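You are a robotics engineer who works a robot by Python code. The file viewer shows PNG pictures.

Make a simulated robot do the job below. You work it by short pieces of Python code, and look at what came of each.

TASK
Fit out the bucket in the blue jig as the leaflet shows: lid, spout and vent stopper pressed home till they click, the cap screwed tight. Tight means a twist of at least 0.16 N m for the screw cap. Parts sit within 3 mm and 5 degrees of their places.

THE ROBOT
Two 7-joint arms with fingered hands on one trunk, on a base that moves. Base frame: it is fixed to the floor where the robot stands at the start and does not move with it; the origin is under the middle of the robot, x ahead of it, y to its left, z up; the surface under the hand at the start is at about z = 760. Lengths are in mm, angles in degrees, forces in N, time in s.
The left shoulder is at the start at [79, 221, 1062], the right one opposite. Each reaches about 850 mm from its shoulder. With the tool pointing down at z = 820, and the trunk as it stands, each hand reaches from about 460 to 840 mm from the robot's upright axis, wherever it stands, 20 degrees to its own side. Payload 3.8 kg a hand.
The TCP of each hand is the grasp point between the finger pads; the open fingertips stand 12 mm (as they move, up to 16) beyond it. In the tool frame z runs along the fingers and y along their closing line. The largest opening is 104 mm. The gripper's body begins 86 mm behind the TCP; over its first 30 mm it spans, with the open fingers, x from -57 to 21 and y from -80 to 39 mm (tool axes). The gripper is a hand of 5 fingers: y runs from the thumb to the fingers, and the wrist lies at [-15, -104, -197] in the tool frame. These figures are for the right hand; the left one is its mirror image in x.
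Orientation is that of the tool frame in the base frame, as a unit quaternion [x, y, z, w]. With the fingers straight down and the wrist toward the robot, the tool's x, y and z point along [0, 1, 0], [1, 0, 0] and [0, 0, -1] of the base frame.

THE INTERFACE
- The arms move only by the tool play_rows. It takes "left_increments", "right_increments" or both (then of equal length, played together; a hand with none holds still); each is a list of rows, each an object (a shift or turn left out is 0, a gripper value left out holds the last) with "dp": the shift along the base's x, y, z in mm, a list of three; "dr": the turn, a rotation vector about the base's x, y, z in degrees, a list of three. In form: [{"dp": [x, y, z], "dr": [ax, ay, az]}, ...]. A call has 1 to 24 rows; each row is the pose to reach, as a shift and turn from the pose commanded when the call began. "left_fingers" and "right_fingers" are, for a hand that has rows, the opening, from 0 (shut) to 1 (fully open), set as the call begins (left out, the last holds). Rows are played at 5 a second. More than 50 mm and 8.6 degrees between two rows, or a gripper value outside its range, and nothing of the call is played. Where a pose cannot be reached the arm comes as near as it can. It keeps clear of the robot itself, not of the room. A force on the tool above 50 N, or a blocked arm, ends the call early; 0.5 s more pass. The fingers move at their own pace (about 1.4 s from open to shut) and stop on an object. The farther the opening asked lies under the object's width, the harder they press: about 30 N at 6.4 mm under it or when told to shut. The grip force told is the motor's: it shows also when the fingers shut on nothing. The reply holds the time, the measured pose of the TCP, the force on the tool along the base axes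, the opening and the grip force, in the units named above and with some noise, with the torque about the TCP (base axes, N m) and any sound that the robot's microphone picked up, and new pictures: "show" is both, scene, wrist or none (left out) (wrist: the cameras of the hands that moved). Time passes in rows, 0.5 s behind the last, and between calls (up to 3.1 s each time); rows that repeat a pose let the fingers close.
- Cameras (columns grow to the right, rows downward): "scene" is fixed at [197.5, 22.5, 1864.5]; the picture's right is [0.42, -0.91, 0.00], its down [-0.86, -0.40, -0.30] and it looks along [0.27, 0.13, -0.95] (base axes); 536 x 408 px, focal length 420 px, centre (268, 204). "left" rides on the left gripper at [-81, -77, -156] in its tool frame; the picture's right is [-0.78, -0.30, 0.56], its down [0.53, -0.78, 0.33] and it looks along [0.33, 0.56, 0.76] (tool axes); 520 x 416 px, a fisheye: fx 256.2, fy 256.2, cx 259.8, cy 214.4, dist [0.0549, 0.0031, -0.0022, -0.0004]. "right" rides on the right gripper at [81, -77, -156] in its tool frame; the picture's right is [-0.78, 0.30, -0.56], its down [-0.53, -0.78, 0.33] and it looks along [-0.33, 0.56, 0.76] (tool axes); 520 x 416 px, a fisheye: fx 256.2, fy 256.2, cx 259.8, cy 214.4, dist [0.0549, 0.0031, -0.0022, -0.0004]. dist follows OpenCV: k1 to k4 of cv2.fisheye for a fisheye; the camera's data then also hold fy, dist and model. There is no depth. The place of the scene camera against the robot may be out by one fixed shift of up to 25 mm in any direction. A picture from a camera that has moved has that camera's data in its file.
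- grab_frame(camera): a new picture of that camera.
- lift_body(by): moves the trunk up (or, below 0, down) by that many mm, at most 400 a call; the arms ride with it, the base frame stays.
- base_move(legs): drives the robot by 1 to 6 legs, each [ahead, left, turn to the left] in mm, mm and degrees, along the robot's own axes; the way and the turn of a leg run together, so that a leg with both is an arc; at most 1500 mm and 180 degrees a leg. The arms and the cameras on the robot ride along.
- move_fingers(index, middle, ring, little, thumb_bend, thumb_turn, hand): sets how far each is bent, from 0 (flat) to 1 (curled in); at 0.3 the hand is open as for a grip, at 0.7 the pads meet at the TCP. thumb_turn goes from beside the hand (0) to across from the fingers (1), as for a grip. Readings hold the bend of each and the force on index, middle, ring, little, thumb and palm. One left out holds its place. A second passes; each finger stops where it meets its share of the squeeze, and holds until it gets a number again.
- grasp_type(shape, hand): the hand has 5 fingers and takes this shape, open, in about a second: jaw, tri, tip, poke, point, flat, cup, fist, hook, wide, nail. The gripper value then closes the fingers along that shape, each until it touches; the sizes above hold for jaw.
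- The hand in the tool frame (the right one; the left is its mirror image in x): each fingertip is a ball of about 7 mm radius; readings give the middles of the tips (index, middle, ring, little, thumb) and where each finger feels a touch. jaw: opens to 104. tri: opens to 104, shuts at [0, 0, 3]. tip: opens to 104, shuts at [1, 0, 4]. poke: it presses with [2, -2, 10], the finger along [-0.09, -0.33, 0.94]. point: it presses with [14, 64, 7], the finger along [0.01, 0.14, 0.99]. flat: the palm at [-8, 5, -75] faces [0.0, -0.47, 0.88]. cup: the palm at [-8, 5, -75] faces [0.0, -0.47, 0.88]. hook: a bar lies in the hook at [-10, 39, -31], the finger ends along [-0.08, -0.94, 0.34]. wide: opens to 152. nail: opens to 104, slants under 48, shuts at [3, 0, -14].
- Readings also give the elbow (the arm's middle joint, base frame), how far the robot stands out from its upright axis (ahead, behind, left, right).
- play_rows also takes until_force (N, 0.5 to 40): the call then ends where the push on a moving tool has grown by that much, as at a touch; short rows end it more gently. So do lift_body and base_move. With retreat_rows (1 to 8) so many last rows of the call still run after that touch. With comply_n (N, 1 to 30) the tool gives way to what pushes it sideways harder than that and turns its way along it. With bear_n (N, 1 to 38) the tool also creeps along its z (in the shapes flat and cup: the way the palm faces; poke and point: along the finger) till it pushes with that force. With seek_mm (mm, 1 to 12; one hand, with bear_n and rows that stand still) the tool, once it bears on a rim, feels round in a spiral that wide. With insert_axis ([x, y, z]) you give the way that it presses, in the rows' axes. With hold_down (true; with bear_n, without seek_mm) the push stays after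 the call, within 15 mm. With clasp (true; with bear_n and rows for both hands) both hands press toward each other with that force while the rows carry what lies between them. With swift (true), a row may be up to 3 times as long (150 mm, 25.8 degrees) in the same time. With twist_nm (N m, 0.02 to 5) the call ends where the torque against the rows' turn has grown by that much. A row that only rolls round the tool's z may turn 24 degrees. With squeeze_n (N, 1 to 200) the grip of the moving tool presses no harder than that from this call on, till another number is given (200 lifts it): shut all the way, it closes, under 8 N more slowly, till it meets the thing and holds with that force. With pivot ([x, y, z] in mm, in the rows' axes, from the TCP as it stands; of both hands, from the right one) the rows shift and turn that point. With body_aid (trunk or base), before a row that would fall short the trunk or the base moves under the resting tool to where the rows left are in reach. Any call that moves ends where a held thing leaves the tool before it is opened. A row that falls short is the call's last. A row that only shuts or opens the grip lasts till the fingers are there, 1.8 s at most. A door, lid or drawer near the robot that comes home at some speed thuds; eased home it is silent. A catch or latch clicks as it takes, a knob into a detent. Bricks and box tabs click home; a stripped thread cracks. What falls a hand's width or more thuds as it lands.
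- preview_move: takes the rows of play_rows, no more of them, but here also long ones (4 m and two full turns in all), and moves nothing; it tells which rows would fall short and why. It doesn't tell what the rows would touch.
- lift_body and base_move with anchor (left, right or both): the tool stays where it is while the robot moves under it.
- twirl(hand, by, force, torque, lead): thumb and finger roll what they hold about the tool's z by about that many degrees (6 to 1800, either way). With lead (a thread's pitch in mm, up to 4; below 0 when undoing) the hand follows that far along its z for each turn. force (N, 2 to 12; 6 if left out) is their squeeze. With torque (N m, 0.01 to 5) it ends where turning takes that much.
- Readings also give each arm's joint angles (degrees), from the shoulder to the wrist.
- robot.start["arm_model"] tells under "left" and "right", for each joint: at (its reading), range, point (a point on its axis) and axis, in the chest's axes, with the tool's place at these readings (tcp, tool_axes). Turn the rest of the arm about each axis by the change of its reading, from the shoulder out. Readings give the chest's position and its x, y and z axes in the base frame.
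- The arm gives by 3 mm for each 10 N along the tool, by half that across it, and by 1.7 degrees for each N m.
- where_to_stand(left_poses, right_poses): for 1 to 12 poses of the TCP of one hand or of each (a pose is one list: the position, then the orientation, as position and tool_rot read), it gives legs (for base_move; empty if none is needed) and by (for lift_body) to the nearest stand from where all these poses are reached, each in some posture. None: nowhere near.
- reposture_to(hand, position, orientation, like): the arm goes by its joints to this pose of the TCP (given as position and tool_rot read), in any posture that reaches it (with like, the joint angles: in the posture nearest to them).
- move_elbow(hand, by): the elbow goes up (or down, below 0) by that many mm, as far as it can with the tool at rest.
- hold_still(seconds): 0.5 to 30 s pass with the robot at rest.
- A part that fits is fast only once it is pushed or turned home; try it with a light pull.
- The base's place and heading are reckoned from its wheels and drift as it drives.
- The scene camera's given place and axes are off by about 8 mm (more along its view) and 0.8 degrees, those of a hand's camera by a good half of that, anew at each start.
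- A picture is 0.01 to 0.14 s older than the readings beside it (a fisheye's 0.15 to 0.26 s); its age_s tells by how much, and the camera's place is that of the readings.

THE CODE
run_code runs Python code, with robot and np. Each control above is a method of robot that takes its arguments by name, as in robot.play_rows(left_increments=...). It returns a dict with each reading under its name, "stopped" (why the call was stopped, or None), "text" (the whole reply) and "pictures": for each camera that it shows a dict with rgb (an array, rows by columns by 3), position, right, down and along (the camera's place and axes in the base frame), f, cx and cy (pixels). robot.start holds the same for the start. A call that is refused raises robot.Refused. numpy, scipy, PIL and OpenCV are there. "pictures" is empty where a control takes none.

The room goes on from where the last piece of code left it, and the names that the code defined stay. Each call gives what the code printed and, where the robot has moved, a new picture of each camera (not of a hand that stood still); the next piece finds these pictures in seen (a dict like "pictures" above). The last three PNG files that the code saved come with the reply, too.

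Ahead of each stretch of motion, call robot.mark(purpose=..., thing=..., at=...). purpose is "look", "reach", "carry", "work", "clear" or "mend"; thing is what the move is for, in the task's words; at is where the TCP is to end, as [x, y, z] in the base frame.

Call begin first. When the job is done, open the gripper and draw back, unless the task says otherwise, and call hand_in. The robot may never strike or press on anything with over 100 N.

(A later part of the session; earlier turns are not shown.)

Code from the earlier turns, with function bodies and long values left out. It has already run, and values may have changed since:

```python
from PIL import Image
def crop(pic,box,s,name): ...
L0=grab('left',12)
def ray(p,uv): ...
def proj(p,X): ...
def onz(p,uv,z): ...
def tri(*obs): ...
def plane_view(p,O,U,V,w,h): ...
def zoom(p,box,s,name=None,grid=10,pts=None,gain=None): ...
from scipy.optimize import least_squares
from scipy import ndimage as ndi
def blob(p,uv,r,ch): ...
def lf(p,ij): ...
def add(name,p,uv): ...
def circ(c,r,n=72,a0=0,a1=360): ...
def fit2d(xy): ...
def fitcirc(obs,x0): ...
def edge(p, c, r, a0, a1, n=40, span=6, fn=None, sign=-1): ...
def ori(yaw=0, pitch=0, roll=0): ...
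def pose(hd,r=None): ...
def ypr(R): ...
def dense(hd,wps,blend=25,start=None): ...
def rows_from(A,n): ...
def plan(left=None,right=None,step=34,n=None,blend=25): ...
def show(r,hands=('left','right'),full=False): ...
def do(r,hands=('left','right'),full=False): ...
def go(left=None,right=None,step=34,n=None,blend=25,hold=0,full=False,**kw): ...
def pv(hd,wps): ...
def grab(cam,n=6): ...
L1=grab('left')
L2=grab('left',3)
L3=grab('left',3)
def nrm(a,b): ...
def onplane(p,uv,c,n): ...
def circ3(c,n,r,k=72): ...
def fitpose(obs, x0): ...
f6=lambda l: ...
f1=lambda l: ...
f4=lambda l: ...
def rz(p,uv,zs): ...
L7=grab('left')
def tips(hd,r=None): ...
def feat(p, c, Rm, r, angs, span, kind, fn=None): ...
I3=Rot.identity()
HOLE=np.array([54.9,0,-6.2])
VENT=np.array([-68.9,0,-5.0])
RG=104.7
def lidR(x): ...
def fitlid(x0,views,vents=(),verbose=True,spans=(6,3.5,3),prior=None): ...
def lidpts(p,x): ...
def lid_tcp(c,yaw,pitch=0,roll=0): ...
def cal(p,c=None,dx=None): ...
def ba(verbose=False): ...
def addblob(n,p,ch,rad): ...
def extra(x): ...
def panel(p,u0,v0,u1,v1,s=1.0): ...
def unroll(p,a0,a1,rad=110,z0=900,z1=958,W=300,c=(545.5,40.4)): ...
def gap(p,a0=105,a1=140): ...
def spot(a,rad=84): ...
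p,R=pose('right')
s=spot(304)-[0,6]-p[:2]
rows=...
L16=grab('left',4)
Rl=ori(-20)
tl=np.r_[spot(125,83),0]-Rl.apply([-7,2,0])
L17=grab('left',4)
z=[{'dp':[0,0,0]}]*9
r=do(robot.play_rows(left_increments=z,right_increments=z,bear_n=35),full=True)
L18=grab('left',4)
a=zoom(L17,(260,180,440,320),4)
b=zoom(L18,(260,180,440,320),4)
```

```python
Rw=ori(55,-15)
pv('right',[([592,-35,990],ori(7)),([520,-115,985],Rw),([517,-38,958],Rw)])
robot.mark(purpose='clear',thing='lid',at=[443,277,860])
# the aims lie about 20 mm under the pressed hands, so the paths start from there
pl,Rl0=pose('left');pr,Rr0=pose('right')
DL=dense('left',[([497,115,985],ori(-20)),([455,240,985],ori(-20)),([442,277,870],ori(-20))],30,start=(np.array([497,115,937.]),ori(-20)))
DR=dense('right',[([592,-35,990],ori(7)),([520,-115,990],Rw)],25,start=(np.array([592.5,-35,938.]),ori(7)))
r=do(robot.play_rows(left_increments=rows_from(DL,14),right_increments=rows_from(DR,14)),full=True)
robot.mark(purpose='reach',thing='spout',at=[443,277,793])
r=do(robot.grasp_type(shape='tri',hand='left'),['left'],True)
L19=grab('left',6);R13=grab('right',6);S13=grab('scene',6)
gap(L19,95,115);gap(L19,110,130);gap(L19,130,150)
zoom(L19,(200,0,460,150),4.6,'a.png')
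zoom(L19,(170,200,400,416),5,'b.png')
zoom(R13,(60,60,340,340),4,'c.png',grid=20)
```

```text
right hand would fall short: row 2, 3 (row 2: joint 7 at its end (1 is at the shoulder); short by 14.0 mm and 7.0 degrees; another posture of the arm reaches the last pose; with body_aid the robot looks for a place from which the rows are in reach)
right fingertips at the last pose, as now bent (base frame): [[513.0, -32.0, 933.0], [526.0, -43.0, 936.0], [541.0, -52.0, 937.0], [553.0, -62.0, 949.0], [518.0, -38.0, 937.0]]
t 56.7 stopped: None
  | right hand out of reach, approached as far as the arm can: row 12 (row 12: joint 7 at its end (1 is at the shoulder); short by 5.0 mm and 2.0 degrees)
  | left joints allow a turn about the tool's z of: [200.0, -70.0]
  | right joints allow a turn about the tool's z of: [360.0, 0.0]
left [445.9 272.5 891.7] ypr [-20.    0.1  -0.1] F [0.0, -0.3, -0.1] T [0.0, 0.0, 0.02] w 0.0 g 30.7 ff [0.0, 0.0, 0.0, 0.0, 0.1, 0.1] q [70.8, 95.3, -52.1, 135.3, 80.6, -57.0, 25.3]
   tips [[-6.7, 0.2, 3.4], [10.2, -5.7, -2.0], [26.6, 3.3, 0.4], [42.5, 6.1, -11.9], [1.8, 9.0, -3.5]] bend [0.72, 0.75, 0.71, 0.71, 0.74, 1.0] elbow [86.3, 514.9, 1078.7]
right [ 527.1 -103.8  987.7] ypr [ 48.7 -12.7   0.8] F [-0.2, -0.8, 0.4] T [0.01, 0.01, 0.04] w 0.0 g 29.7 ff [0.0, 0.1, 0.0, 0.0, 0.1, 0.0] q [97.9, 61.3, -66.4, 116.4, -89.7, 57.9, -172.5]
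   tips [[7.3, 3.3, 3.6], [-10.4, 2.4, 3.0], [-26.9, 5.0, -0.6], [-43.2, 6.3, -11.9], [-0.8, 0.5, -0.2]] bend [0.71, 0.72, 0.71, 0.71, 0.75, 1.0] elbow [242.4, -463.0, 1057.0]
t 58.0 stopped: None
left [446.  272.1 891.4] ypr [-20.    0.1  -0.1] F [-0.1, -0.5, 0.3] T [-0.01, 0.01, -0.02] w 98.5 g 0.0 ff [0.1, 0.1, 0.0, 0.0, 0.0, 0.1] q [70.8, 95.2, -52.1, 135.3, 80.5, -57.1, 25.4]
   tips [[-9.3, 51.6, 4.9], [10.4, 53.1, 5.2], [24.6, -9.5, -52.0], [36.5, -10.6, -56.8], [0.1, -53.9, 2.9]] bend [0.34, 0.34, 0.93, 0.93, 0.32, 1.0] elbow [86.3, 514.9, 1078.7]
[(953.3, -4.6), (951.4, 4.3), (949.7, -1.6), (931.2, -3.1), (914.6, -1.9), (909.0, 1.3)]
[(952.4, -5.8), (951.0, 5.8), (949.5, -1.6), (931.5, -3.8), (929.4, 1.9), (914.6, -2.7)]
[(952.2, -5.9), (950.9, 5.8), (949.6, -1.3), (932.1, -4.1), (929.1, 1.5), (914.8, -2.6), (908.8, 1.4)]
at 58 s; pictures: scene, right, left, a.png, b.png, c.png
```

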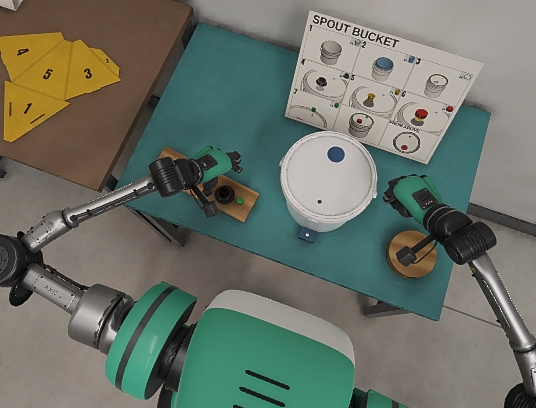

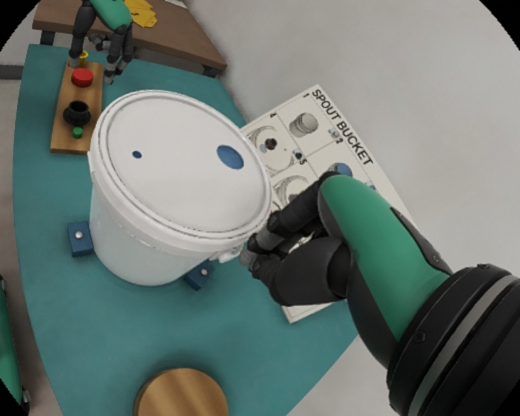

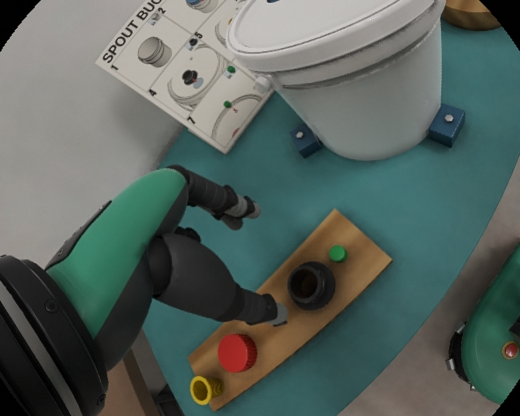

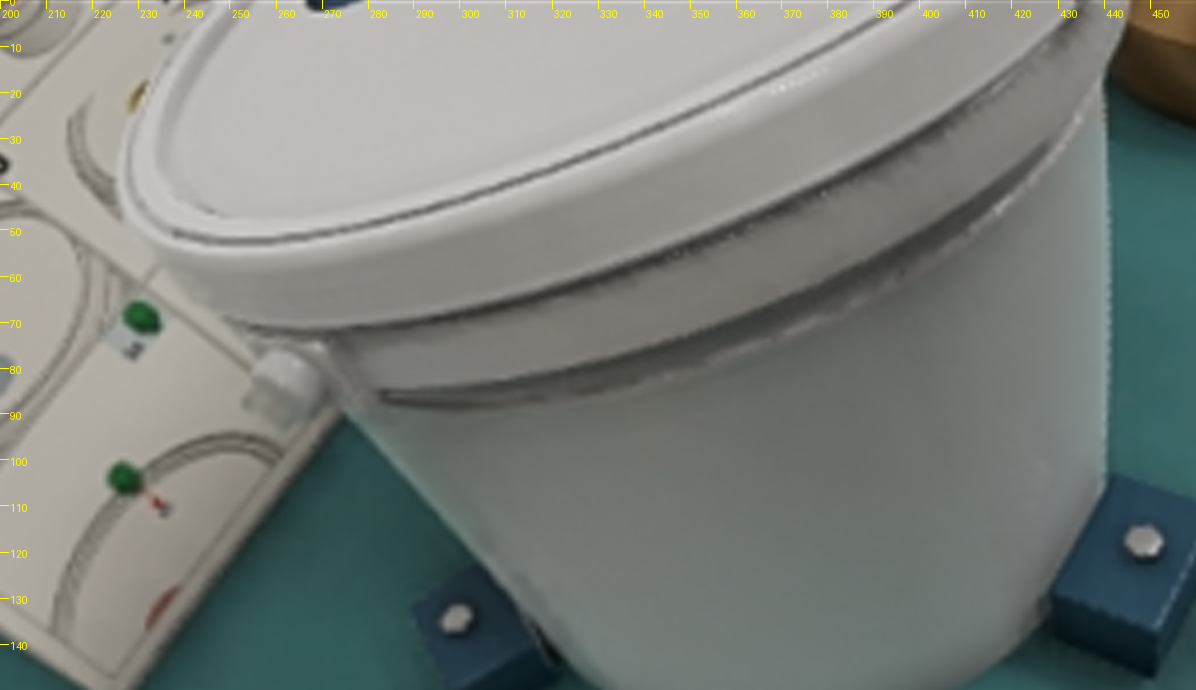

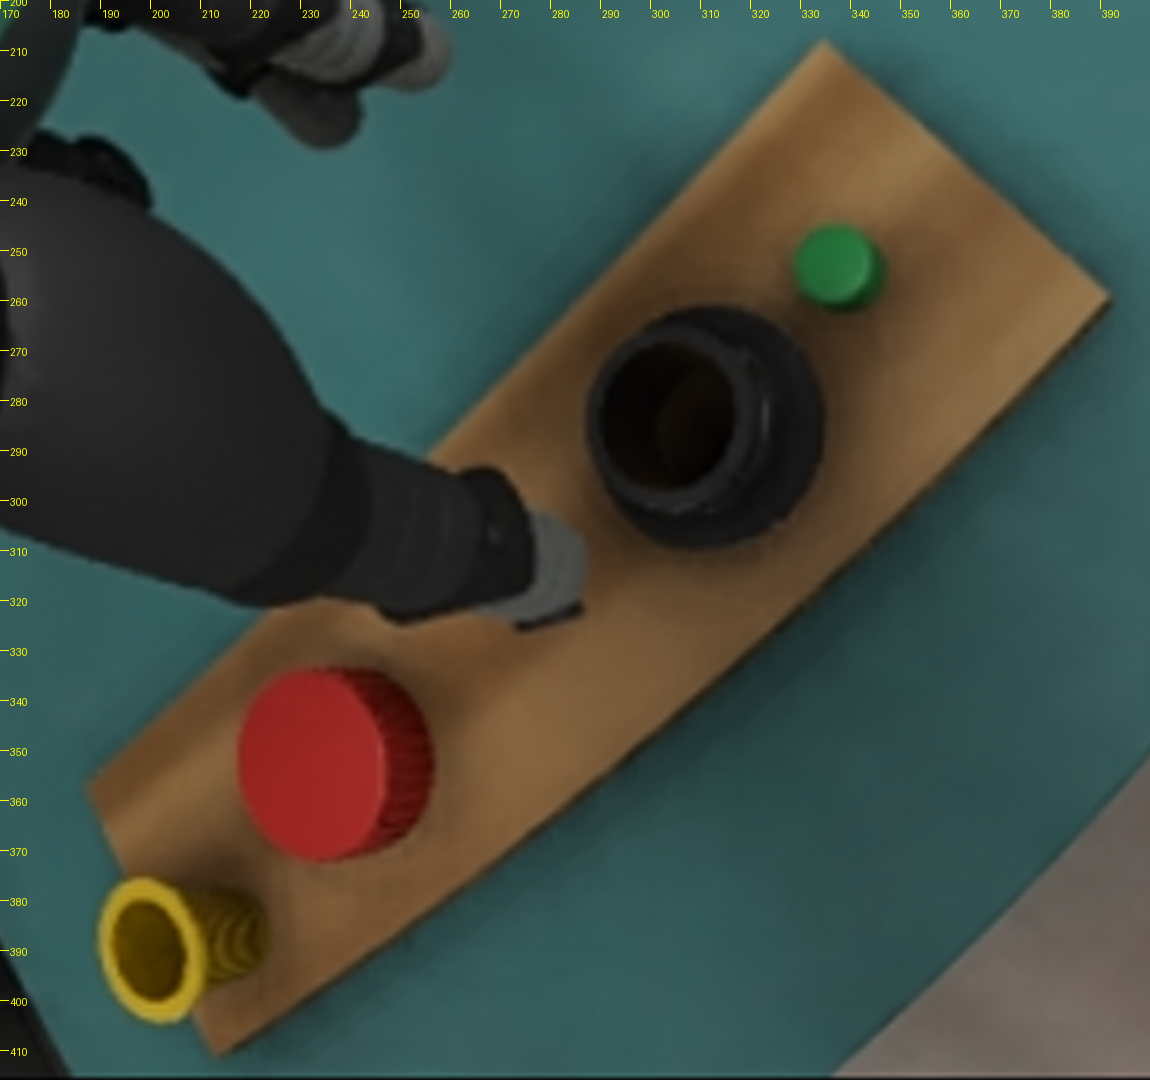

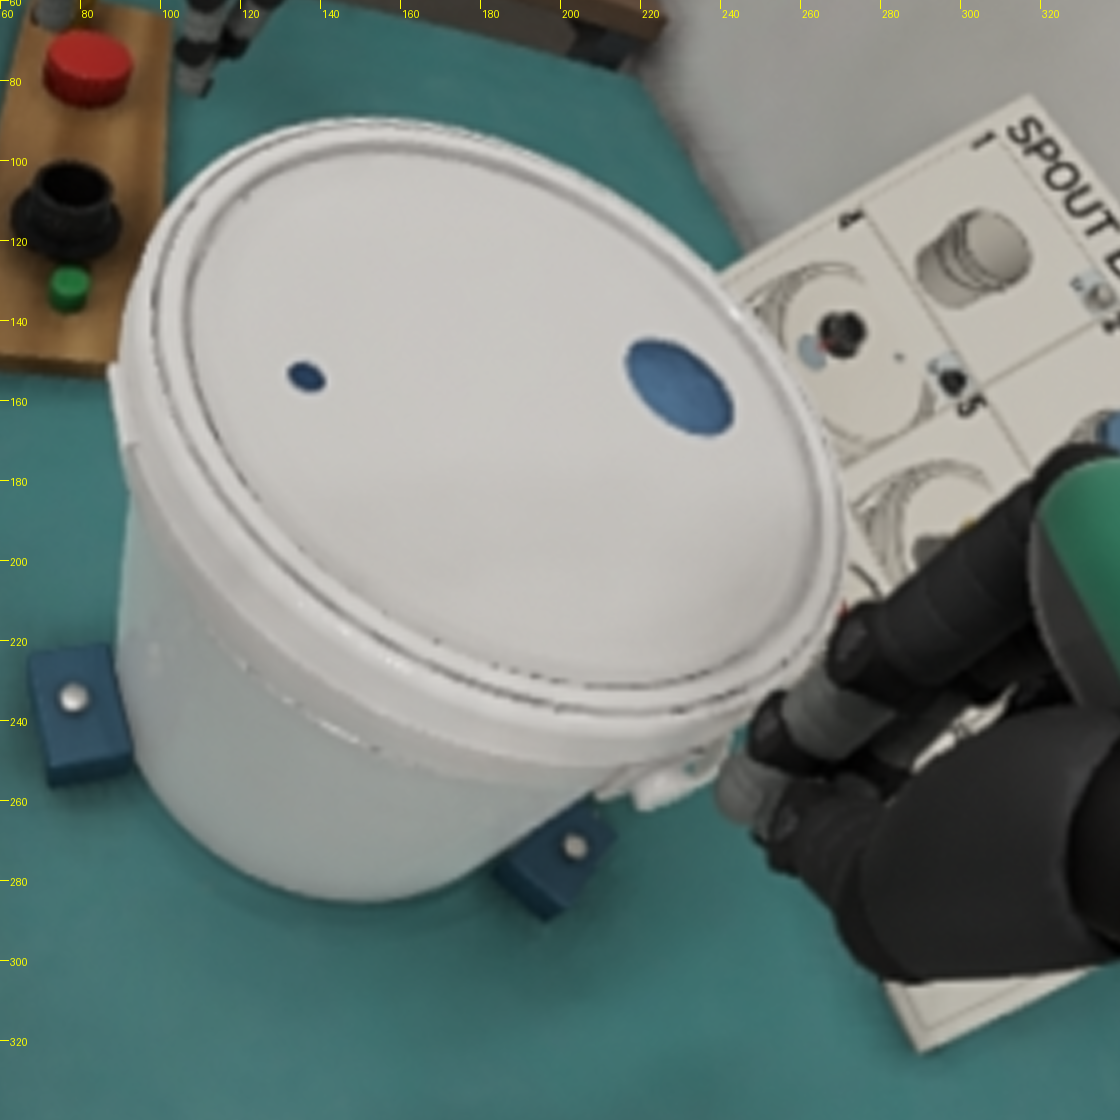

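```python
for n,ch,rad in [('g7','g',6),('g7i','g',6),('bolt','w',7),('bolt2','w',6)]: addblob(n,L19,ch,rad)
add('bFR',L19,(170+825/5,200+38/5));add('bNR',L19,(170+1111/5,200+296/5));add('green',L19,(170+833/5,200+263/5));add('spout',L19,(170+667/5,200+417/5))
add('red',L19,(170+311/5,200+764/5));add('yel',L19,(170+150/5,200+951/5));add('bFL',L19,(170+87/5,200+789/5))
addblob('bolt',R13,'w',6);add('TL',R13,(60+1029/4,60+94/4));add('BR',R13,(60+921/4,60+1053/4));add('red',R13,(60+88/4,60+58/4));add('spout',R13,(60+73/4,60+183/4));add('green',R13,(60+69/4,60+281/4))
add('bolt3',R13,blob(R13,(203.8,271.7),5,'w'))
PT=ba()
for k in ('spout','green','red','yel','bFR','bNR','bFL'): print(k,PT[k])
im=np.hstack([unroll(R13,190,290,W=700),unroll(L19,95,165,W=490)])
im=np.hstack([(im[:,:700]-150)*255/65,im[:,700:]*1.3])
Image.fromarray(np.clip(im,0,255).astype(np.uint8)).save('a.png')
def gap2(p,a0,a1,th=0.25):
    s=unroll(p,a0,a1,W=60);z=np.arange(958,900,-1/14)
    v=s.mean((1,2));d=np.gradient(ndi.gaussian_filter1d(v,3))
    ii=[i for i in range(5,len(d)-5) if abs(d[i])>th and abs(d[i])==np.abs(d[i-5:i+6]).max()]
    print(a0,a1,[(round(float(z[i]),1),round(float(d[i]),1)) for i in ii])
for a in range(195,280,15): gap2(R13,a,a+12)
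for a in range(95,165,15): gap2(L19,a,a+12,1.2);gap2(L16,a,a+12,1.2)
```

```text
rms 0.55 {'scene': array([ 1.38, 21.33,  5.99, -0.8 , -0.59,  0.4 ]), 'left': array([4.79, 0.44, 3.55, 0.1 , 0.09, 0.25]), 'right': array([-0.06, -1.36, -2.44, -0.18,  0.18,  0.13])}
spout [442.17 276.55 801.38]
green [444.31 232.22 783.45]
red [450.72 403.4  788.91]
yel [439.02 468.84 801.67]
bFR [487.92 194.   769.07]
bNR [397.45 199.79 769.99]
bFL [504.7  496.05 767.82]
195 207 [(957.6, -0.8), (954.4, 1.1), (944.7, -0.4), (929.0, -0.5)]
210 222 [(956.4, -1.6), (953.4, 1.7), (944.8, -0.4), (929.8, -0.6)]
225 237 [(956.1, -1.7), (953.1, 1.7), (948.4, -0.4), (945.2, -0.3), (929.8, -0.6), (915.6, 0.3), (912.7, -0.5)]
240 252 [(957.1, -1.7), (953.8, 1.7), (945.5, -0.4), (929.9, -0.6)]
255 267 [(956.4, 0.9), (947.7, -0.3), (945.8, -0.3), (929.3, -0.4)]
270 282 [(929.7, -0.3), (928.9, -0.3), (902.4, -0.6)]
95 107 [(952.8, -3.2), (950.9, 3.6), (948.9, -1.4), (930.4, -2.4)]
95 107 [(954.9, -3.1), (953.2, 4.0), (951.4, -1.8), (933.3, -2.4)]
110 122 [(951.6, -5.0), (950.2, 5.1), (948.6, -1.6), (930.7, -3.6), (928.6, 1.9), (914.1, -2.4)]
110 122 [(954.0, -5.1), (952.7, 5.3), (951.4, -1.6), (933.6, -3.6), (929.6, 1.8), (915.4, -2.4)]
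125 137 [(951.4, -5.8), (950.1, 5.8), (948.7, -1.3), (931.1, -3.8), (928.5, 2.0), (914.1, -2.6)]
125 137 [(953.8, -5.6), (952.6, 5.6), (951.4, -1.3), (934.1, -3.8), (930.1, 2.8), (915.7, -2.8)]
140 152 [(951.4, -5.0), (950.2, 5.0), (931.5, -4.4), (929.4, 1.5), (914.3, -2.4)]
140 152 [(955.7, 1.6), (953.9, -2.2), (952.7, 4.5), (934.4, -4.2), (930.8, 2.6), (916.0, -2.7)]
155 167 [(954.2, 1.3), (953.1, 1.3), (950.5, 3.5), (931.5, -4.0), (914.6, -2.3), (910.1, 1.7)]
155 167 [(936.1, 1.3), (934.4, -3.9), (930.6, 1.9), (916.3, -2.5), (911.1, 1.9)]
at 58 s; pictures: a.png
```

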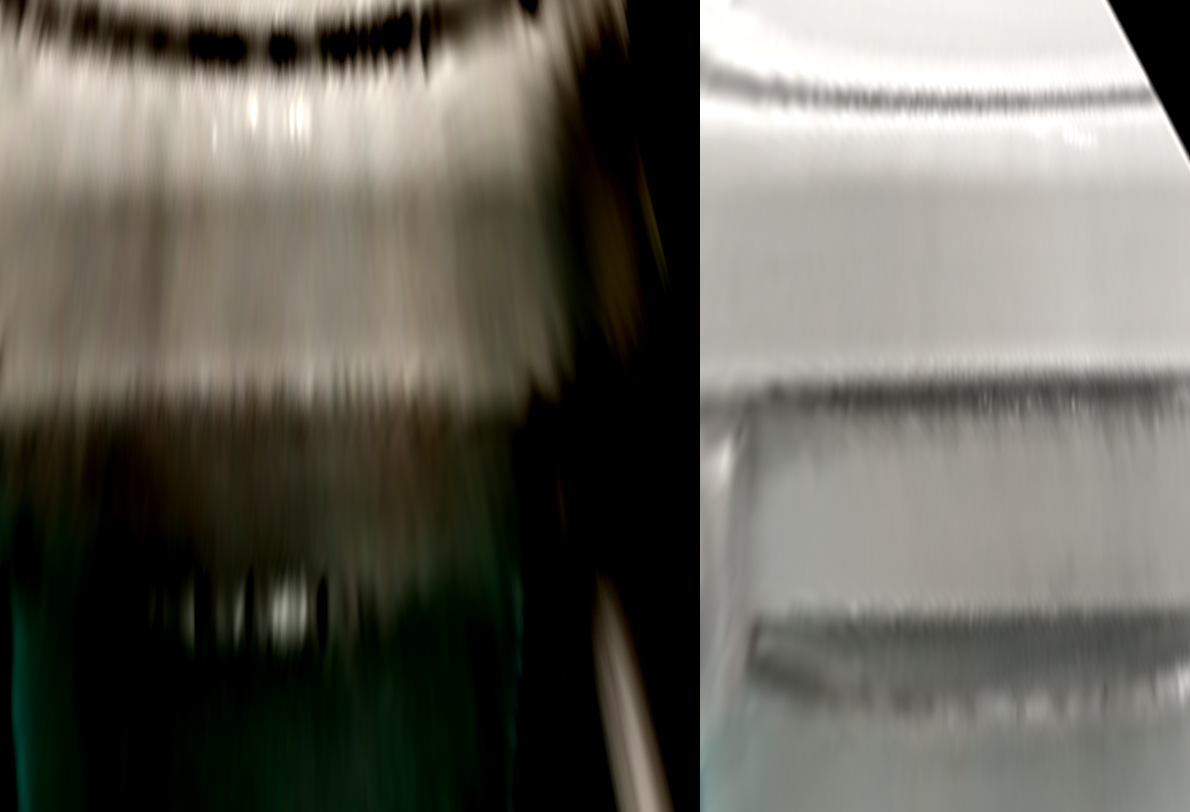

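```python
def patch(p,c,half,s=7,gain=None,pts=None):
    uv=proj(cal(p),c)[0];return zoom(p,(uv[0]-half,uv[1]-half,uv[0]+half,uv[1]+half),s,gain=gain,pts=pts,grid=10)
def tile(ims,name,cols=3):
    W=max(i.width for i in ims);H=max(i.height for i in ims);rows_=-(-len(ims)//cols)
    o=Image.new('RGB',(W*cols,H*rows_))
    for k,i in enumerate(ims): o.paste(i,((k%cols)*W,(k//cols)*H))
    o.save(name)
c=[443,277,788]
tile([patch(p,c,30,7,gain=(0,90)) for p in (L0,L1,L2,L7,L19,R13)],'a.png')
tile([patch(p,[444,232,779],15,14) for p in (L2,L7,L19,R13)]+[patch(L19,[438,467,790],26,8),patch(L7,[438,467,790],26,8)],'b.png')
```

```text
Traceback (most recent call last):
  File "code45", line 10, in <module>
    tile([patch(p,c,30,7,gain=(0,90)) for p in (L0,L1,L2,L7,L19,R13)],'a.png')
          ~~~~~^^^^^^^^^^^^^^^^^^^^^^
  File "code45", line 3, in patch
    uv=proj(cal(p),c)[0];return zoom(p,(uv[0]-half,uv[1]-half,uv[0]+half,uv[1]+half),s,gain=gain,pts=pts,grid=10)
                                ~~~~^^^^^^^^^^^^^^^^^^^^^^^^^^^^^^^^^^^^^^^^^^^^^^^^^^^^^^^^^^^^^^^^^^^^^^^^^^^^^
  File "code4", line 8, in zoom
    b=cv2.remap(a,mx,my,cv2.INTER_CUBIC)
cv2.error: OpenCV(4.12.0) /io/opencv/modules/imgproc/src/imgwarp.cpp:1821: error: (-215:Assertion failed) ((map1.type() == CV_32FC2 || map1.type() == CV_16SC2) && map2.empty()) || (map1.type() == CV_32FC1 && map2.type() == CV_32FC1) in function 'remap'
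at 58 s; pictures: none, as the robot has not moved
```

```python
def patch(p,c,half,s=7,gain=None,pts=None):
    u,v=[int(round(t)) for t in proj(cal(p),c)[0]];return zoom(p,(u-half,v-half,u+half,v+half),s,gain=gain,pts=pts,grid=10)
c=[443,277,788]
tile([patch(p,c,30,7,gain=(0,90)) for p in (L0,L1,L2,L7,L19,R13)],'a.png')
tile([patch(p,[444,232,779],15,14) for p in (L2,L7,L19,R13)]+[patch(L19,[438,467,790],26,8),patch(L7,[438,467,790],26,8)],'b.png')
```

```text
at 58 s; pictures: a.png, b.png
```

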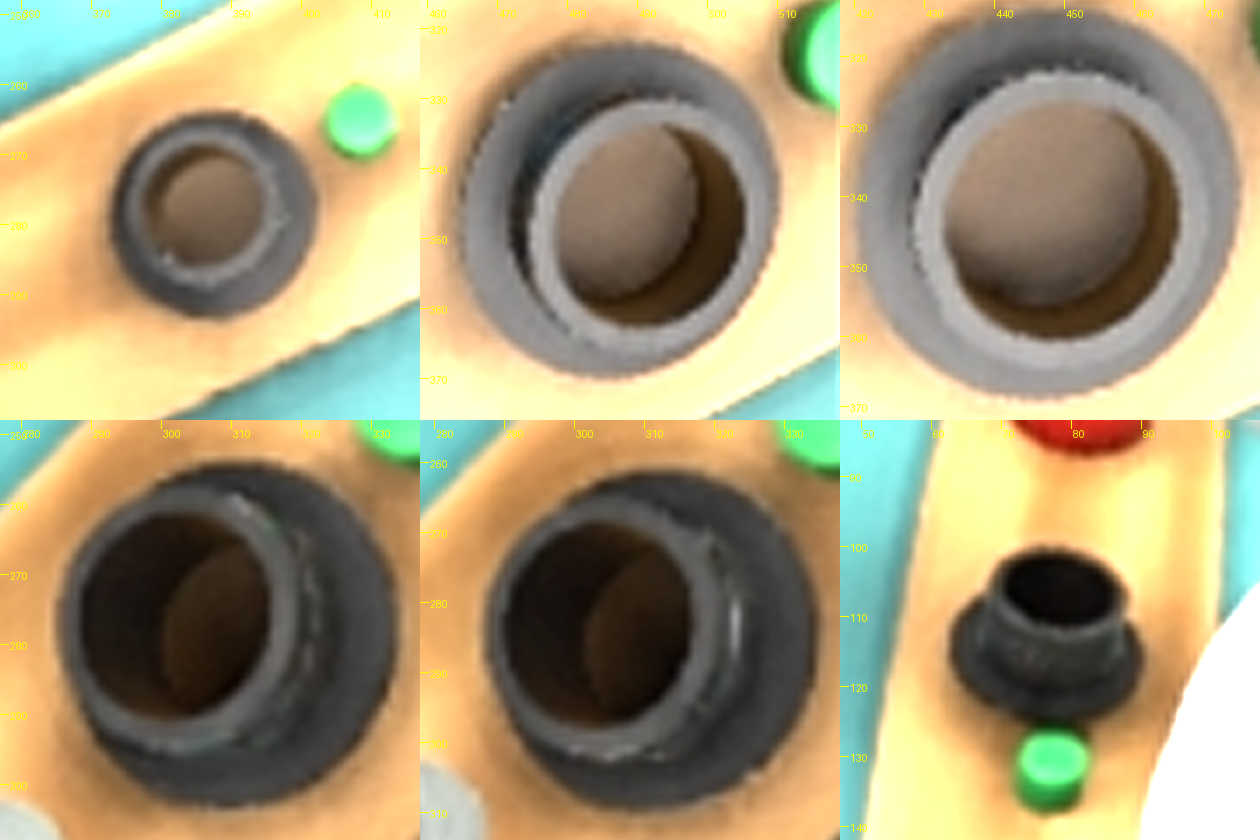

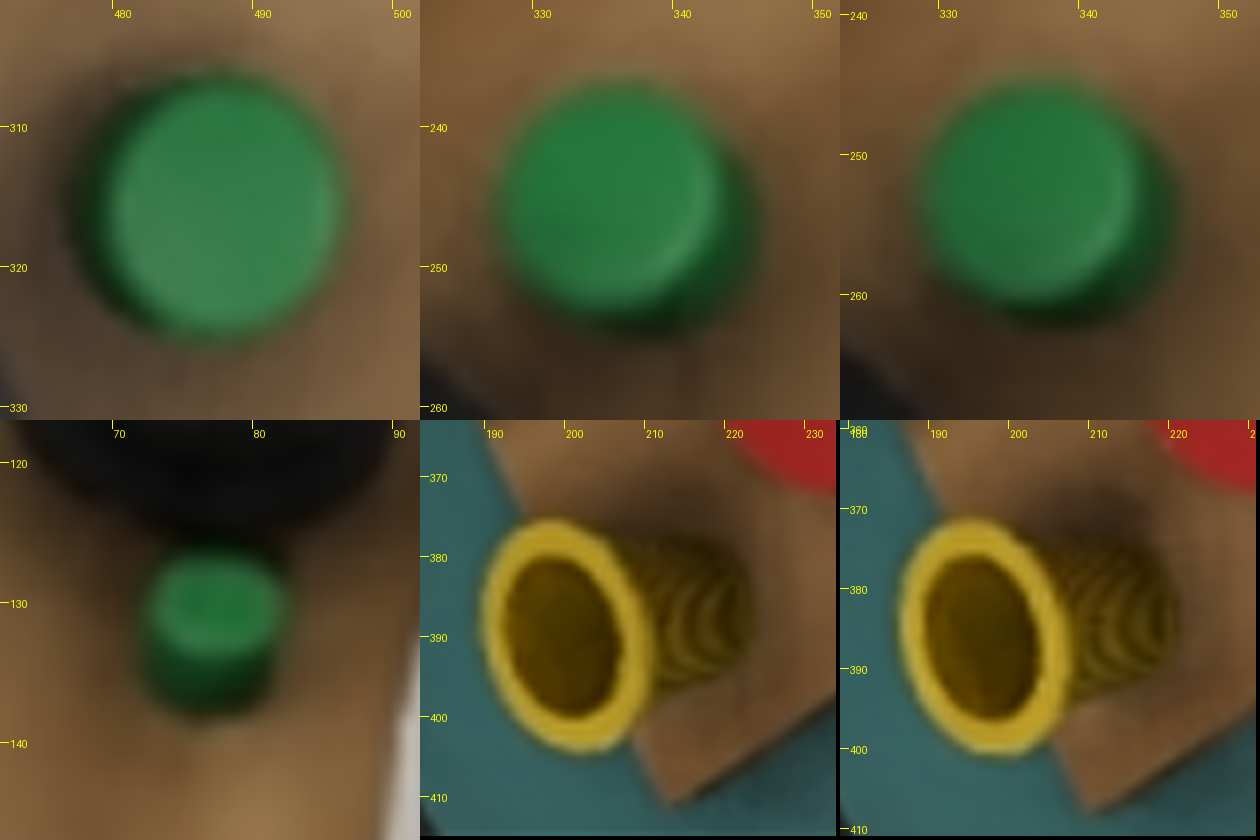

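```python
red_=lambda a:a[...,0]
def autofit(views,c,r,kind,fn,span=4,it=3):
    x=np.r_[c,r]
    for i in range(it):
        ob=[(p,feat(p,x[:3],I3,x[3],an,span if i==0 else 2.5,kind,fn=fn)) for p,an in views];ob=[o for o in ob if len(o[1])]
        x,e=fitcirc(ob,x)
    return x.round(2),round(e,2),[len(o[1]) for o in ob]
ALL=np.r_[0:360:12]
print('spout bore top',autofit([(p,ALL) for p in (L1,L2,L3,L7,L19)],[442.7,276.7,799],14,1,lambda a:a[...,2],3))
print('flange',autofit([(L1,np.r_[-100:140:10]),(L2,np.r_[-100:140:10]),(L3,np.r_[-100:140:10]),(L7,np.r_[130:340:10]),(L19,np.r_[130:340:10]),(R13,np.r_[170:360:10])],[442.7,276.7,781],26.5,1,red_))
print('stopper top',autofit([(p,ALL) for p in (L2,L3,L7,L19,R13)],[444.3,232.2,783.5],8.5,-1,lambda a:a[...,1]-a[...,0],3))
print('cap top',autofit([(p,ALL) for p in (L0,L1,L2,L3,L7,L19,R13)],[450.7,403.4,789],22,-1,lambda a:a[...,0]-a[...,1],3))
print('strainer top',autofit([(p,ALL) for p in (L0,L2,L3,L7,L19)],[439,468.8,802],17,-1,lambda a:a[...,0]+a[...,1]-a[...,2],3))
print('strainer bore',autofit([(p,ALL) for p in (L0,L2,L3,L7,L19)],[439,468.8,802],12,1,lambda a:a[...,0]+a[...,1],3))
SP=np.array([442.7,276.7]);
def rad(p,uv,c,zs):
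    for z in zs: print('  z',z,np.hypot(*(onz(cal(p),uv,z)[:,:2]-c).T).round(1))
u,v=[int(round(t))-30 for t in proj(cal(L2),[443,277,788])[0]]
print('neck outer top L2');rad(L2,np.array([(915-840,230),(1050-840,70),(1050-840,367),(1203-840,215)])/7+(u,v),SP,[799])
u,v=[int(round(t))-30 for t in proj(cal(L19),[443,277,788])[0]]
print('bore bottom L19');rad(L19,np.array([(584-420,645-420),(620-420,570-420)])/7+(u,v),SP,[766,769,772])
u,v=[int(round(t))-15 for t in proj(cal(R13),[444,232,779])[0]]
print('stopper low R13');rad(R13,np.array([(205,722-420)])/14+(u,v),np.array([444.3,232.2]),[768,770,772,774,776])
u,v=[int(round(t))-26 for t in proj(cal(L19),[438,467,790])[0]]
print('strainer bottom');rad(L19,np.array([(755-420,610-420),(735-420,668-420),(735-420,550-420)])/8+(u,v),np.array([439,468.8]),[766,769,772])
print('cap bottom');rad(L19,np.array([(434,760),(400,840),(400,685)])/5+(170,200),np.array([450.7,403.4]),[766,769,772])
```

```text
spout bore top (array([442.68, 277.03, 801.02,  15.24]), np.float64(0.32), [30, 30, 30, 30, 30])
flange (array([443.33, 277.29, 778.14,  27.14]), np.float64(0.75), [24, 24, 24, 21, 21, 19])
stopper top (array([444.06, 232.13, 782.49,   8.9 ]), np.float64(0.63), [30, 30, 30, 30, 30])
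cap top (array([450.37, 403.09, 790.82,  23.57]), np.float64(0.65), [30, 30, 30, 30, 30, 30, 30])
strainer top (array([438.83, 468.48, 802.66,  18.68]), np.float64(0.63), [30, 13, 22, 30, 30])
strainer bore (array([438.92, 468.95, 802.49,  13.15]), np.float64(0.52), [30, 13, 27, 30, 30])
neck outer top L2
  z 799 [19.3 19.4 19.  18.4]
bore bottom L19
  z 766 [18.3 17.8]
  z 769 [16.9 16.6]
  z 772 [15.5 15.4]
stopper low R13
  z 768 [5.3]
  z 770 [7.3]
  z 772 [9.3]
  z 774 [11.3]
  z 776 [13.3]
strainer bottom
  z 766 [ 8.6 11.8 10.7]
  z 769 [11.2 12.  12.7]
  z 772 [14.  12.9 15. ]
cap bottom
  z 766 [20.  22.5 21.6]
  z 769 [22.1 23.  22.9]
  z 772 [24.1 23.7 24.2]
at 58 s; pictures: none, as the robot has not moved
```

```python
def ok(**kw):
    t=robot.preview_move(**kw)['text'];good=t.startswith('every row')
    if not good: print('PREVIEW',t[:300])
    return good
def go(left=None,right=None,step=34,n=None,blend=25,hold=0,full=False,**kw):
    rows=plan(left,right,step,n,blend)
    if hold: rows={k:v+[v[-1]]*hold for k,v in rows.items()}
    if not ok(**rows): raise RuntimeError('out of reach')
    return do(robot.play_rows(**rows,**kw),[h_ for h_,w_ in [('left',left),('right',right)] if w_],full)
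xL=fitlid([545.5,40.4,948,4,0,0],[(R13,np.r_[0:360:6],np.r_[0:360:10]),(S13,np.r_[0:360:6],np.r_[0:360:15]),(L19,np.r_[70:160:5],[])],[(R13,blob(R13,(136.7,154.2),8,'k')),(S13,blob(S13,(319.3,201),4,'k'))])
print('hole',autofit([(R13,ALL),(S13,ALL)],[600,44,942],20.3,1,red_,4))
print('vent',tri((cal(R13),blob(R13,(136.7,154.2),8,'k')),(cal(S13),blob(S13,(319.3,201),4,'k'))))
RY=ori(-20)
g=np.array([442.8,277.1,795])-RY.apply([0,1,0])
robot.mark(purpose='reach',thing='spout',at=g.round().tolist())
r=go(left=[(g+[0,0,35],RY),(g,RY)],left_fingers=0.58,step=20,blend=15,full=True)
L20=grab('left',3)
zoom(L20,(200,190,340,340),7,'a.png',pts=[proj(cal(L20),tips('left')),proj(cal(L20),circ([442.7,277,801],15.2,24)),proj(cal(L20),circ([443.3,277.3,779],27.1,36))])
```

```text
lid [545.32  40.64 948.17   4.78  -0.33   0.14] n [42, 36, 60, 24, 17] mad 0.41
hole (array([600.27,  45.13, 942.46,  20.02]), np.float64(0.37), [30, 30])
vent (array([477.52,  35.  , 943.02]), [array([ 0.3, -0. ]), array([-0.1,  0.1])])
t 60.0 stopped: None
  | left joints allow a turn about the tool's z of: [200.0, -130.0]
left [440.9 275.6 794.4] ypr [-20.    0.2  -0.1] F [-0.1, -0.6, 0.4] T [-0.04, 0.0, 0.01] w 60.5 g 0.1 ff [0.1, 0.0, 0.0, 0.1, 0.0, 0.0] q [60.4, 94.8, -61.9, 134.3, 62.9, -43.2, 31.3]
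   tips [[-8.5, 36.5, 4.1], [8.7, 37.3, 4.2], [25.1, -7.3, -55.3], [37.4, -8.0, -62.5], [0.4, -37.6, 2.6]] bend [0.47, 0.47, 0.95, 0.96, 0.47, 0.99] elbow [91.3, 513.6, 1070.5]
at 60 s; pictures: scene, left, a.png
```

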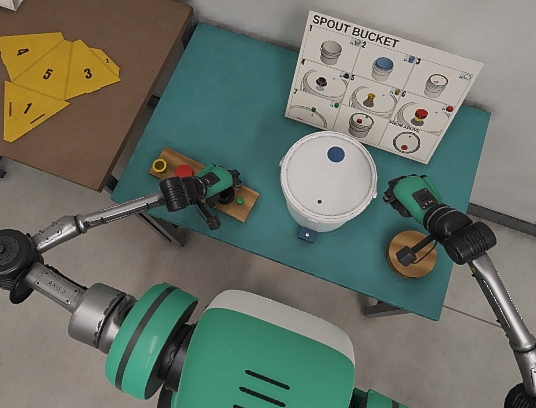

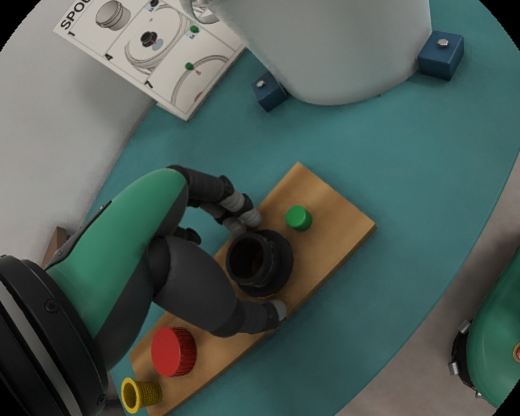

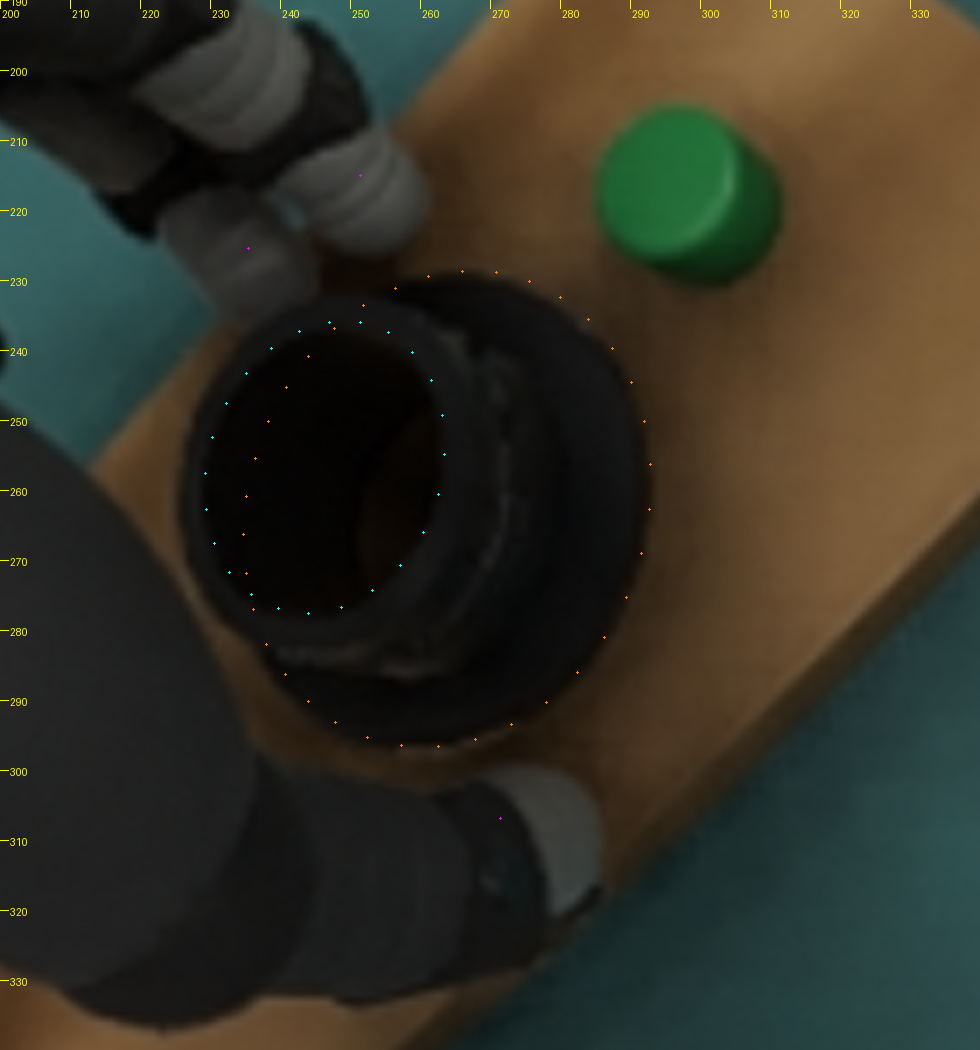

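```python
r=do(robot.play_rows(left_increments=[{'dp':[0.5,1,0]}]*4,left_fingers=0.0),['left'],True)
L21=grab('left',4)
assert 25<r['left_gripper_width']<45
HC=np.array([600.2,45.1,942.4])
robot.mark(purpose='carry',thing='spout',at=[600,45,960])
p,R=pose('left')
r=go(left=[(p+[0,0,70],RY),([465,225,1000],RY),([599,45,1003],RY),([599,45,978],RY)],step=32,blend=22,full=True)
L22=grab('left',6);R14=grab('right',6);S14=grab('scene',4)
zoom(L22,(200,190,340,340),7,'a.png',pts=[proj(cal(L22),tips('left')),proj(cal(L22),circ(HC,20.3,24))],gain=(0,160))
zoom(R14,(180,90,300,200),9,'b.png',pts=[proj(cal(R14),tips('left')),proj(cal(R14),circ(HC,20.3,24))])
```

```text
t 61.2 stopped: None
  | left joints allow a turn about the tool's z of: [200.0, -130.0]
left [440.6 277.2 793.8] ypr [-20.    0.1  -0.1] F [0.1, 1.3, -0.7] T [0.03, -0.01, -0.01] w 34.0 g 0.1 ff [0.1, 0.9, 0.0, 0.1, 1.0, 0.0] q [60.4, 94.9, -61.9, 134.2, 63.1, -43.0, 31.0]
   tips [[-7.9, 21.9, 3.8], [8.8, 24.0, 5.3], [25.1, -7.3, -55.3], [37.4, -8.0, -62.5], [0.2, -28.0, 3.9]] bend [0.58, 0.56, 0.95, 0.96, 0.55, 1.0] elbow [91.3, 513.6, 1070.5]
t 65.7 stopped: None
  | left joints allow a turn about the tool's z of: [110.0, -120.0]
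left [600.7  45.  978.4] ypr [-20.   -0.2   0.3] F [-0.1, 0.4, -0.3] T [-0.01, 0.01, 0.03] w 23.4 g 29.7 ff [18.4, 14.1, 0.1, 0.0, 25.3, 0.0] q [96.7, 30.6, -61.9, 96.0, 61.2, -86.2, 38.2]
   tips [[-9.7, 19.1, 4.1], [9.5, 19.0, 3.0], [24.9, -4.6, -64.3], [37.3, -5.7, -70.2], [1.6, -24.9, 3.0]] bend [0.61, 0.61, 1.0, 1.0, 0.58, 1.0] elbow [344.6, 348.8, 1040.9]
at 66 s; pictures: scene, left, a.png, b.png
```

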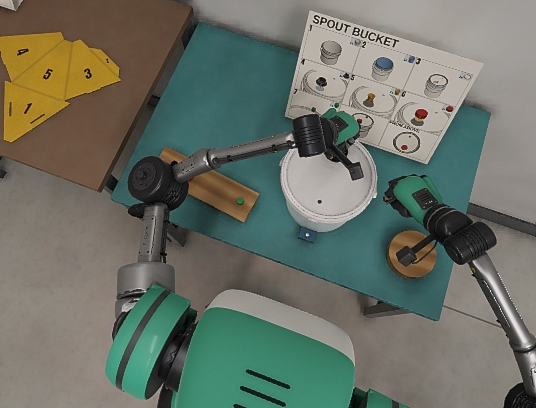

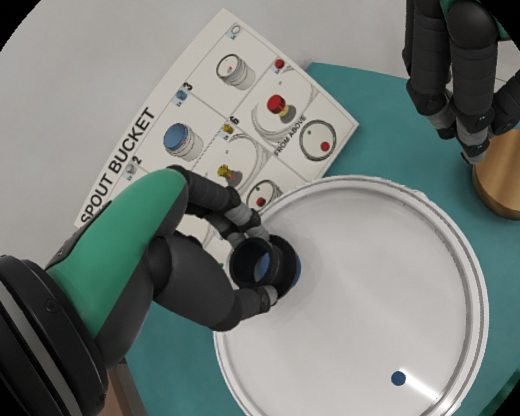

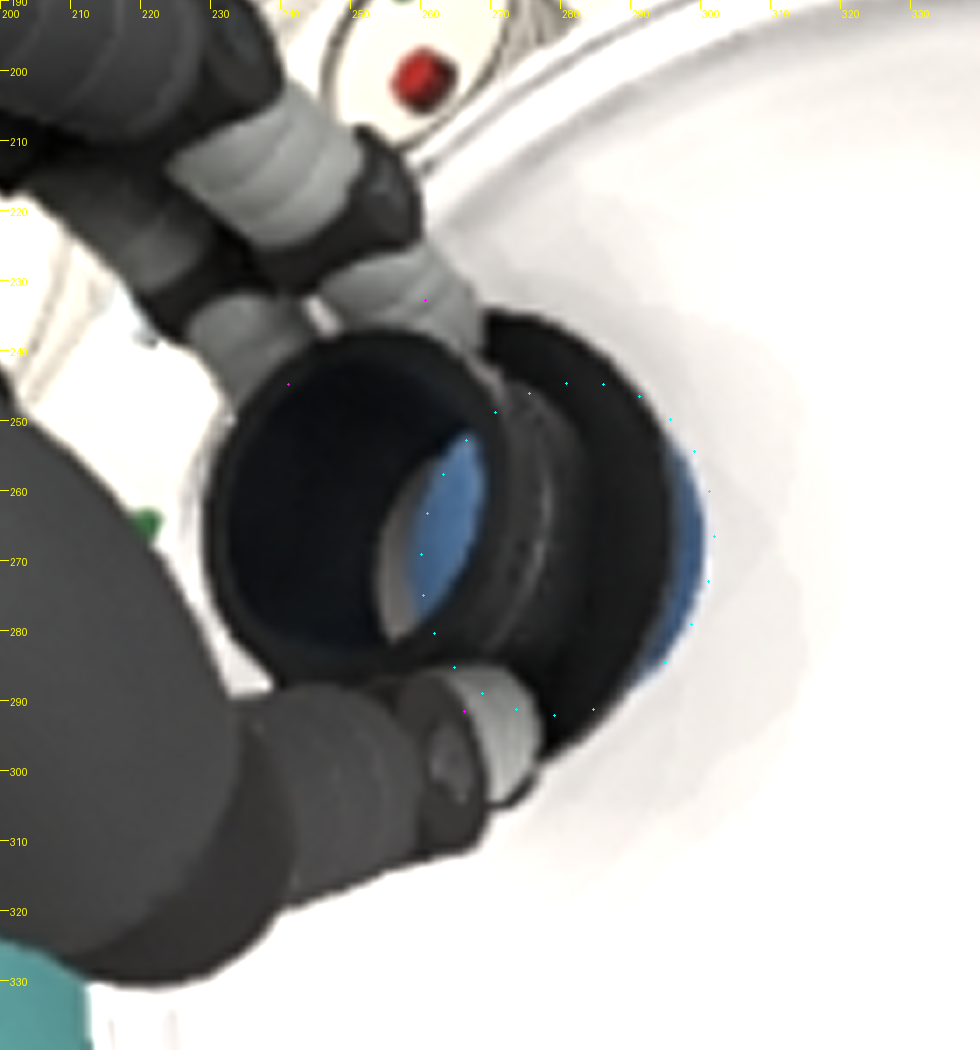

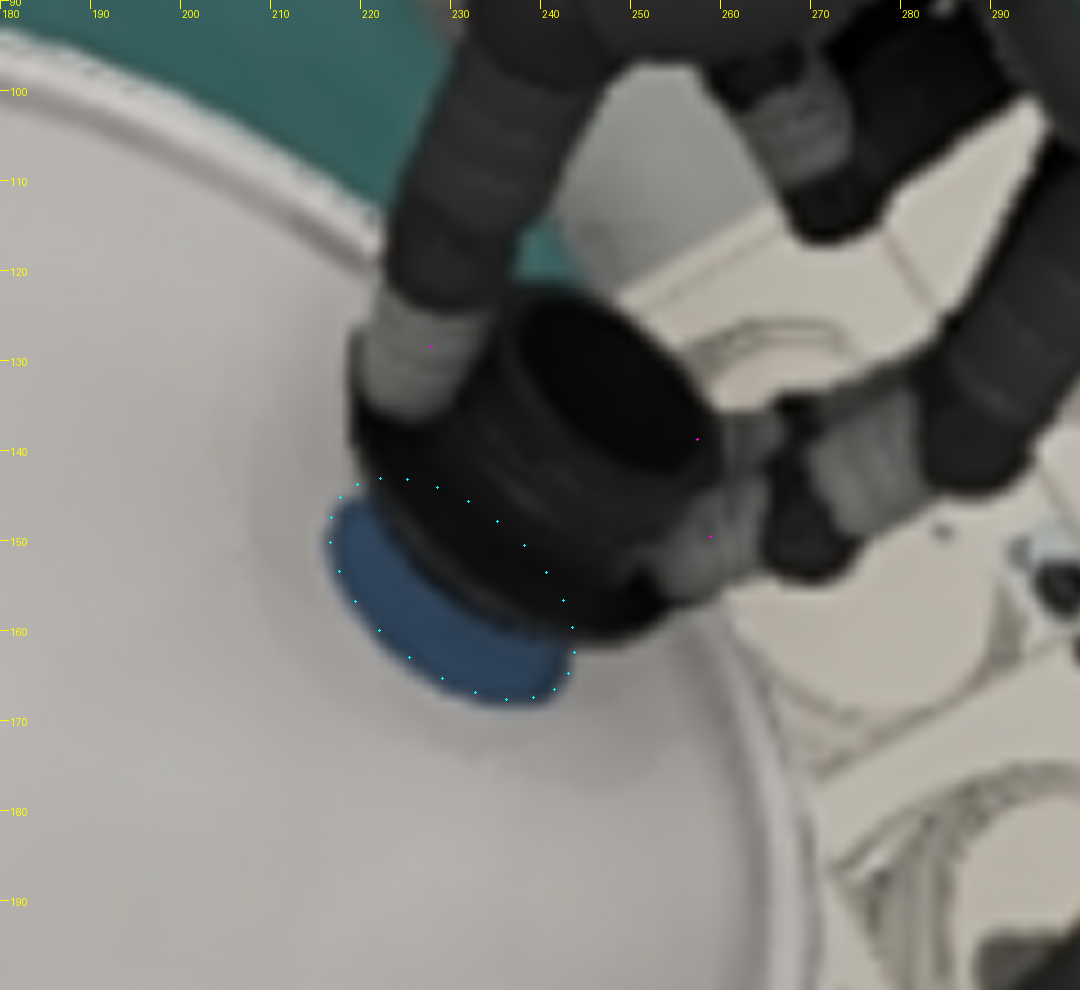

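```python
XL=np.array([545.4,40.6,948.0,4.7,0,0]);HC=XL[:3]+lidR(XL).apply(HOLE);VC=XL[:3]+lidR(XL).apply(VENT);print(HC,VC)
def register(p,ga,ha=(),vent=True,lm=(),verbose=True):
    p['dx']=p.get('dx',np.zeros(6));Rm=lidR(XL)
    pts=[(PT[n],blob(p,blob(p,proj(cal(p),PT[n])[0],rad,ch),rad,ch)) for n,ch,rad in lm]
    if vent: pts.append((VC,blob(p,blob(p,proj(cal(p),VC)[0],11,'b'),11,'b')))
    for it in range(2):
        ob=[(feat(p,XL[:3],Rm,RG,ga,3.5,'valley'),XL[:3],RG)]
        if len(ha): ob.append((feat(p,HC,Rm,20.3,ha,3,1,fn=red_),HC,20.3))
        def res(d):
            q=cal(p,dx=d);out=[d/[1.2,1.2,1.2,.25,.25,.25]*0.3]
            for uv,c,r_ in ob:
                if len(uv): out.append(0.6*(np.hypot(*(onz(q,uv,c[2])[:,:2]-c[:2]).T)-r_))
            for X,uv in pts: out.append(proj(q,X)[0]-uv)
            return np.concatenate(out)
        s=least_squares(res,p['dx'],loss='cauchy',f_scale=0.4);p['dx']=s.x
    if verbose: print('dx',s.x,'mad',np.median(np.abs(s.fun[6:])).round(2),'pts',s.fun[len(s.fun)-2*len(pts):].round(1))
register(L22,np.r_[-110:-15:4,100:250:4],np.r_[200:260:8],lm=[('rfin','r',7),('gtop','g',4)])
register(R14,np.r_[60:340:5],np.r_[170:300:10],lm=[('bolt','w',6)])
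f=lambda l:np.array(l)/7+(200,190);g_=lambda l:np.array(l)/9+(180,90)
ob=[(L22,f([(226,525),(260,425),(370,362),(460,400),(487,490),(440,600),(340,655),(255,615)]),15.2,0),
    (L22,f([(500,310),(600,348),(660,430),(676,520),(660,620),(600,720)]),27.1,-23),
    (L22,f([(376,560),(395,495),(450,440),(385,630)]),15.2,-31),
    (R14,g_([(518,340),(560,298),(640,335),(702,420),(660,472),(570,420)]),15.2,0),
    (R14,g_([(350,400),(375,510),(440,585),(520,633),(590,648),(660,622)]),27.1,-23)]
xs,e=fitpose(ob,[600,45,984,0,0]);n_=nrm(*xs[3:]);print(xs,e,'bottom',xs[:3]-31*n_)
def spts(p,x):
    n_=nrm(*x[3:]);return [proj(cal(p),circ3(x[:3]+h_*n_,n_,r_,30)) for r_,h_ in [(15.2,0),(27.1,-23),(15.2,-31)]]+[proj(cal(p),circ(HC,20.3,24))]
zoom(L22,(200,190,340,340),7,'a.png',pts=spts(L22,xs),gain=(0,130))
zoom(R14,(200,105,280,185),12,'b.png',pts=spts(R14,xs),gain=(0,130))
```

```text
[600.12  45.1  941.8 ] [476.73  34.95 943.  ]
dx [ 0.31 -1.32 -2.15 -0.01 -0.13  0.02] mad 0.1 pts [-0.1  0.3  0.1 -0.   1.3  1.3]
dx [ 0.28  2.88  1.21 -0.08  0.24 -0.45] mad 0.13 pts [ 0.1 -0.1 -0.9  0.1]
[599.1   46.18 983.89  -2.14  -2.74] 0.6324201535533241 bottom [600.26  47.66 952.95]
at 66 s; pictures: a.png, b.png
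```

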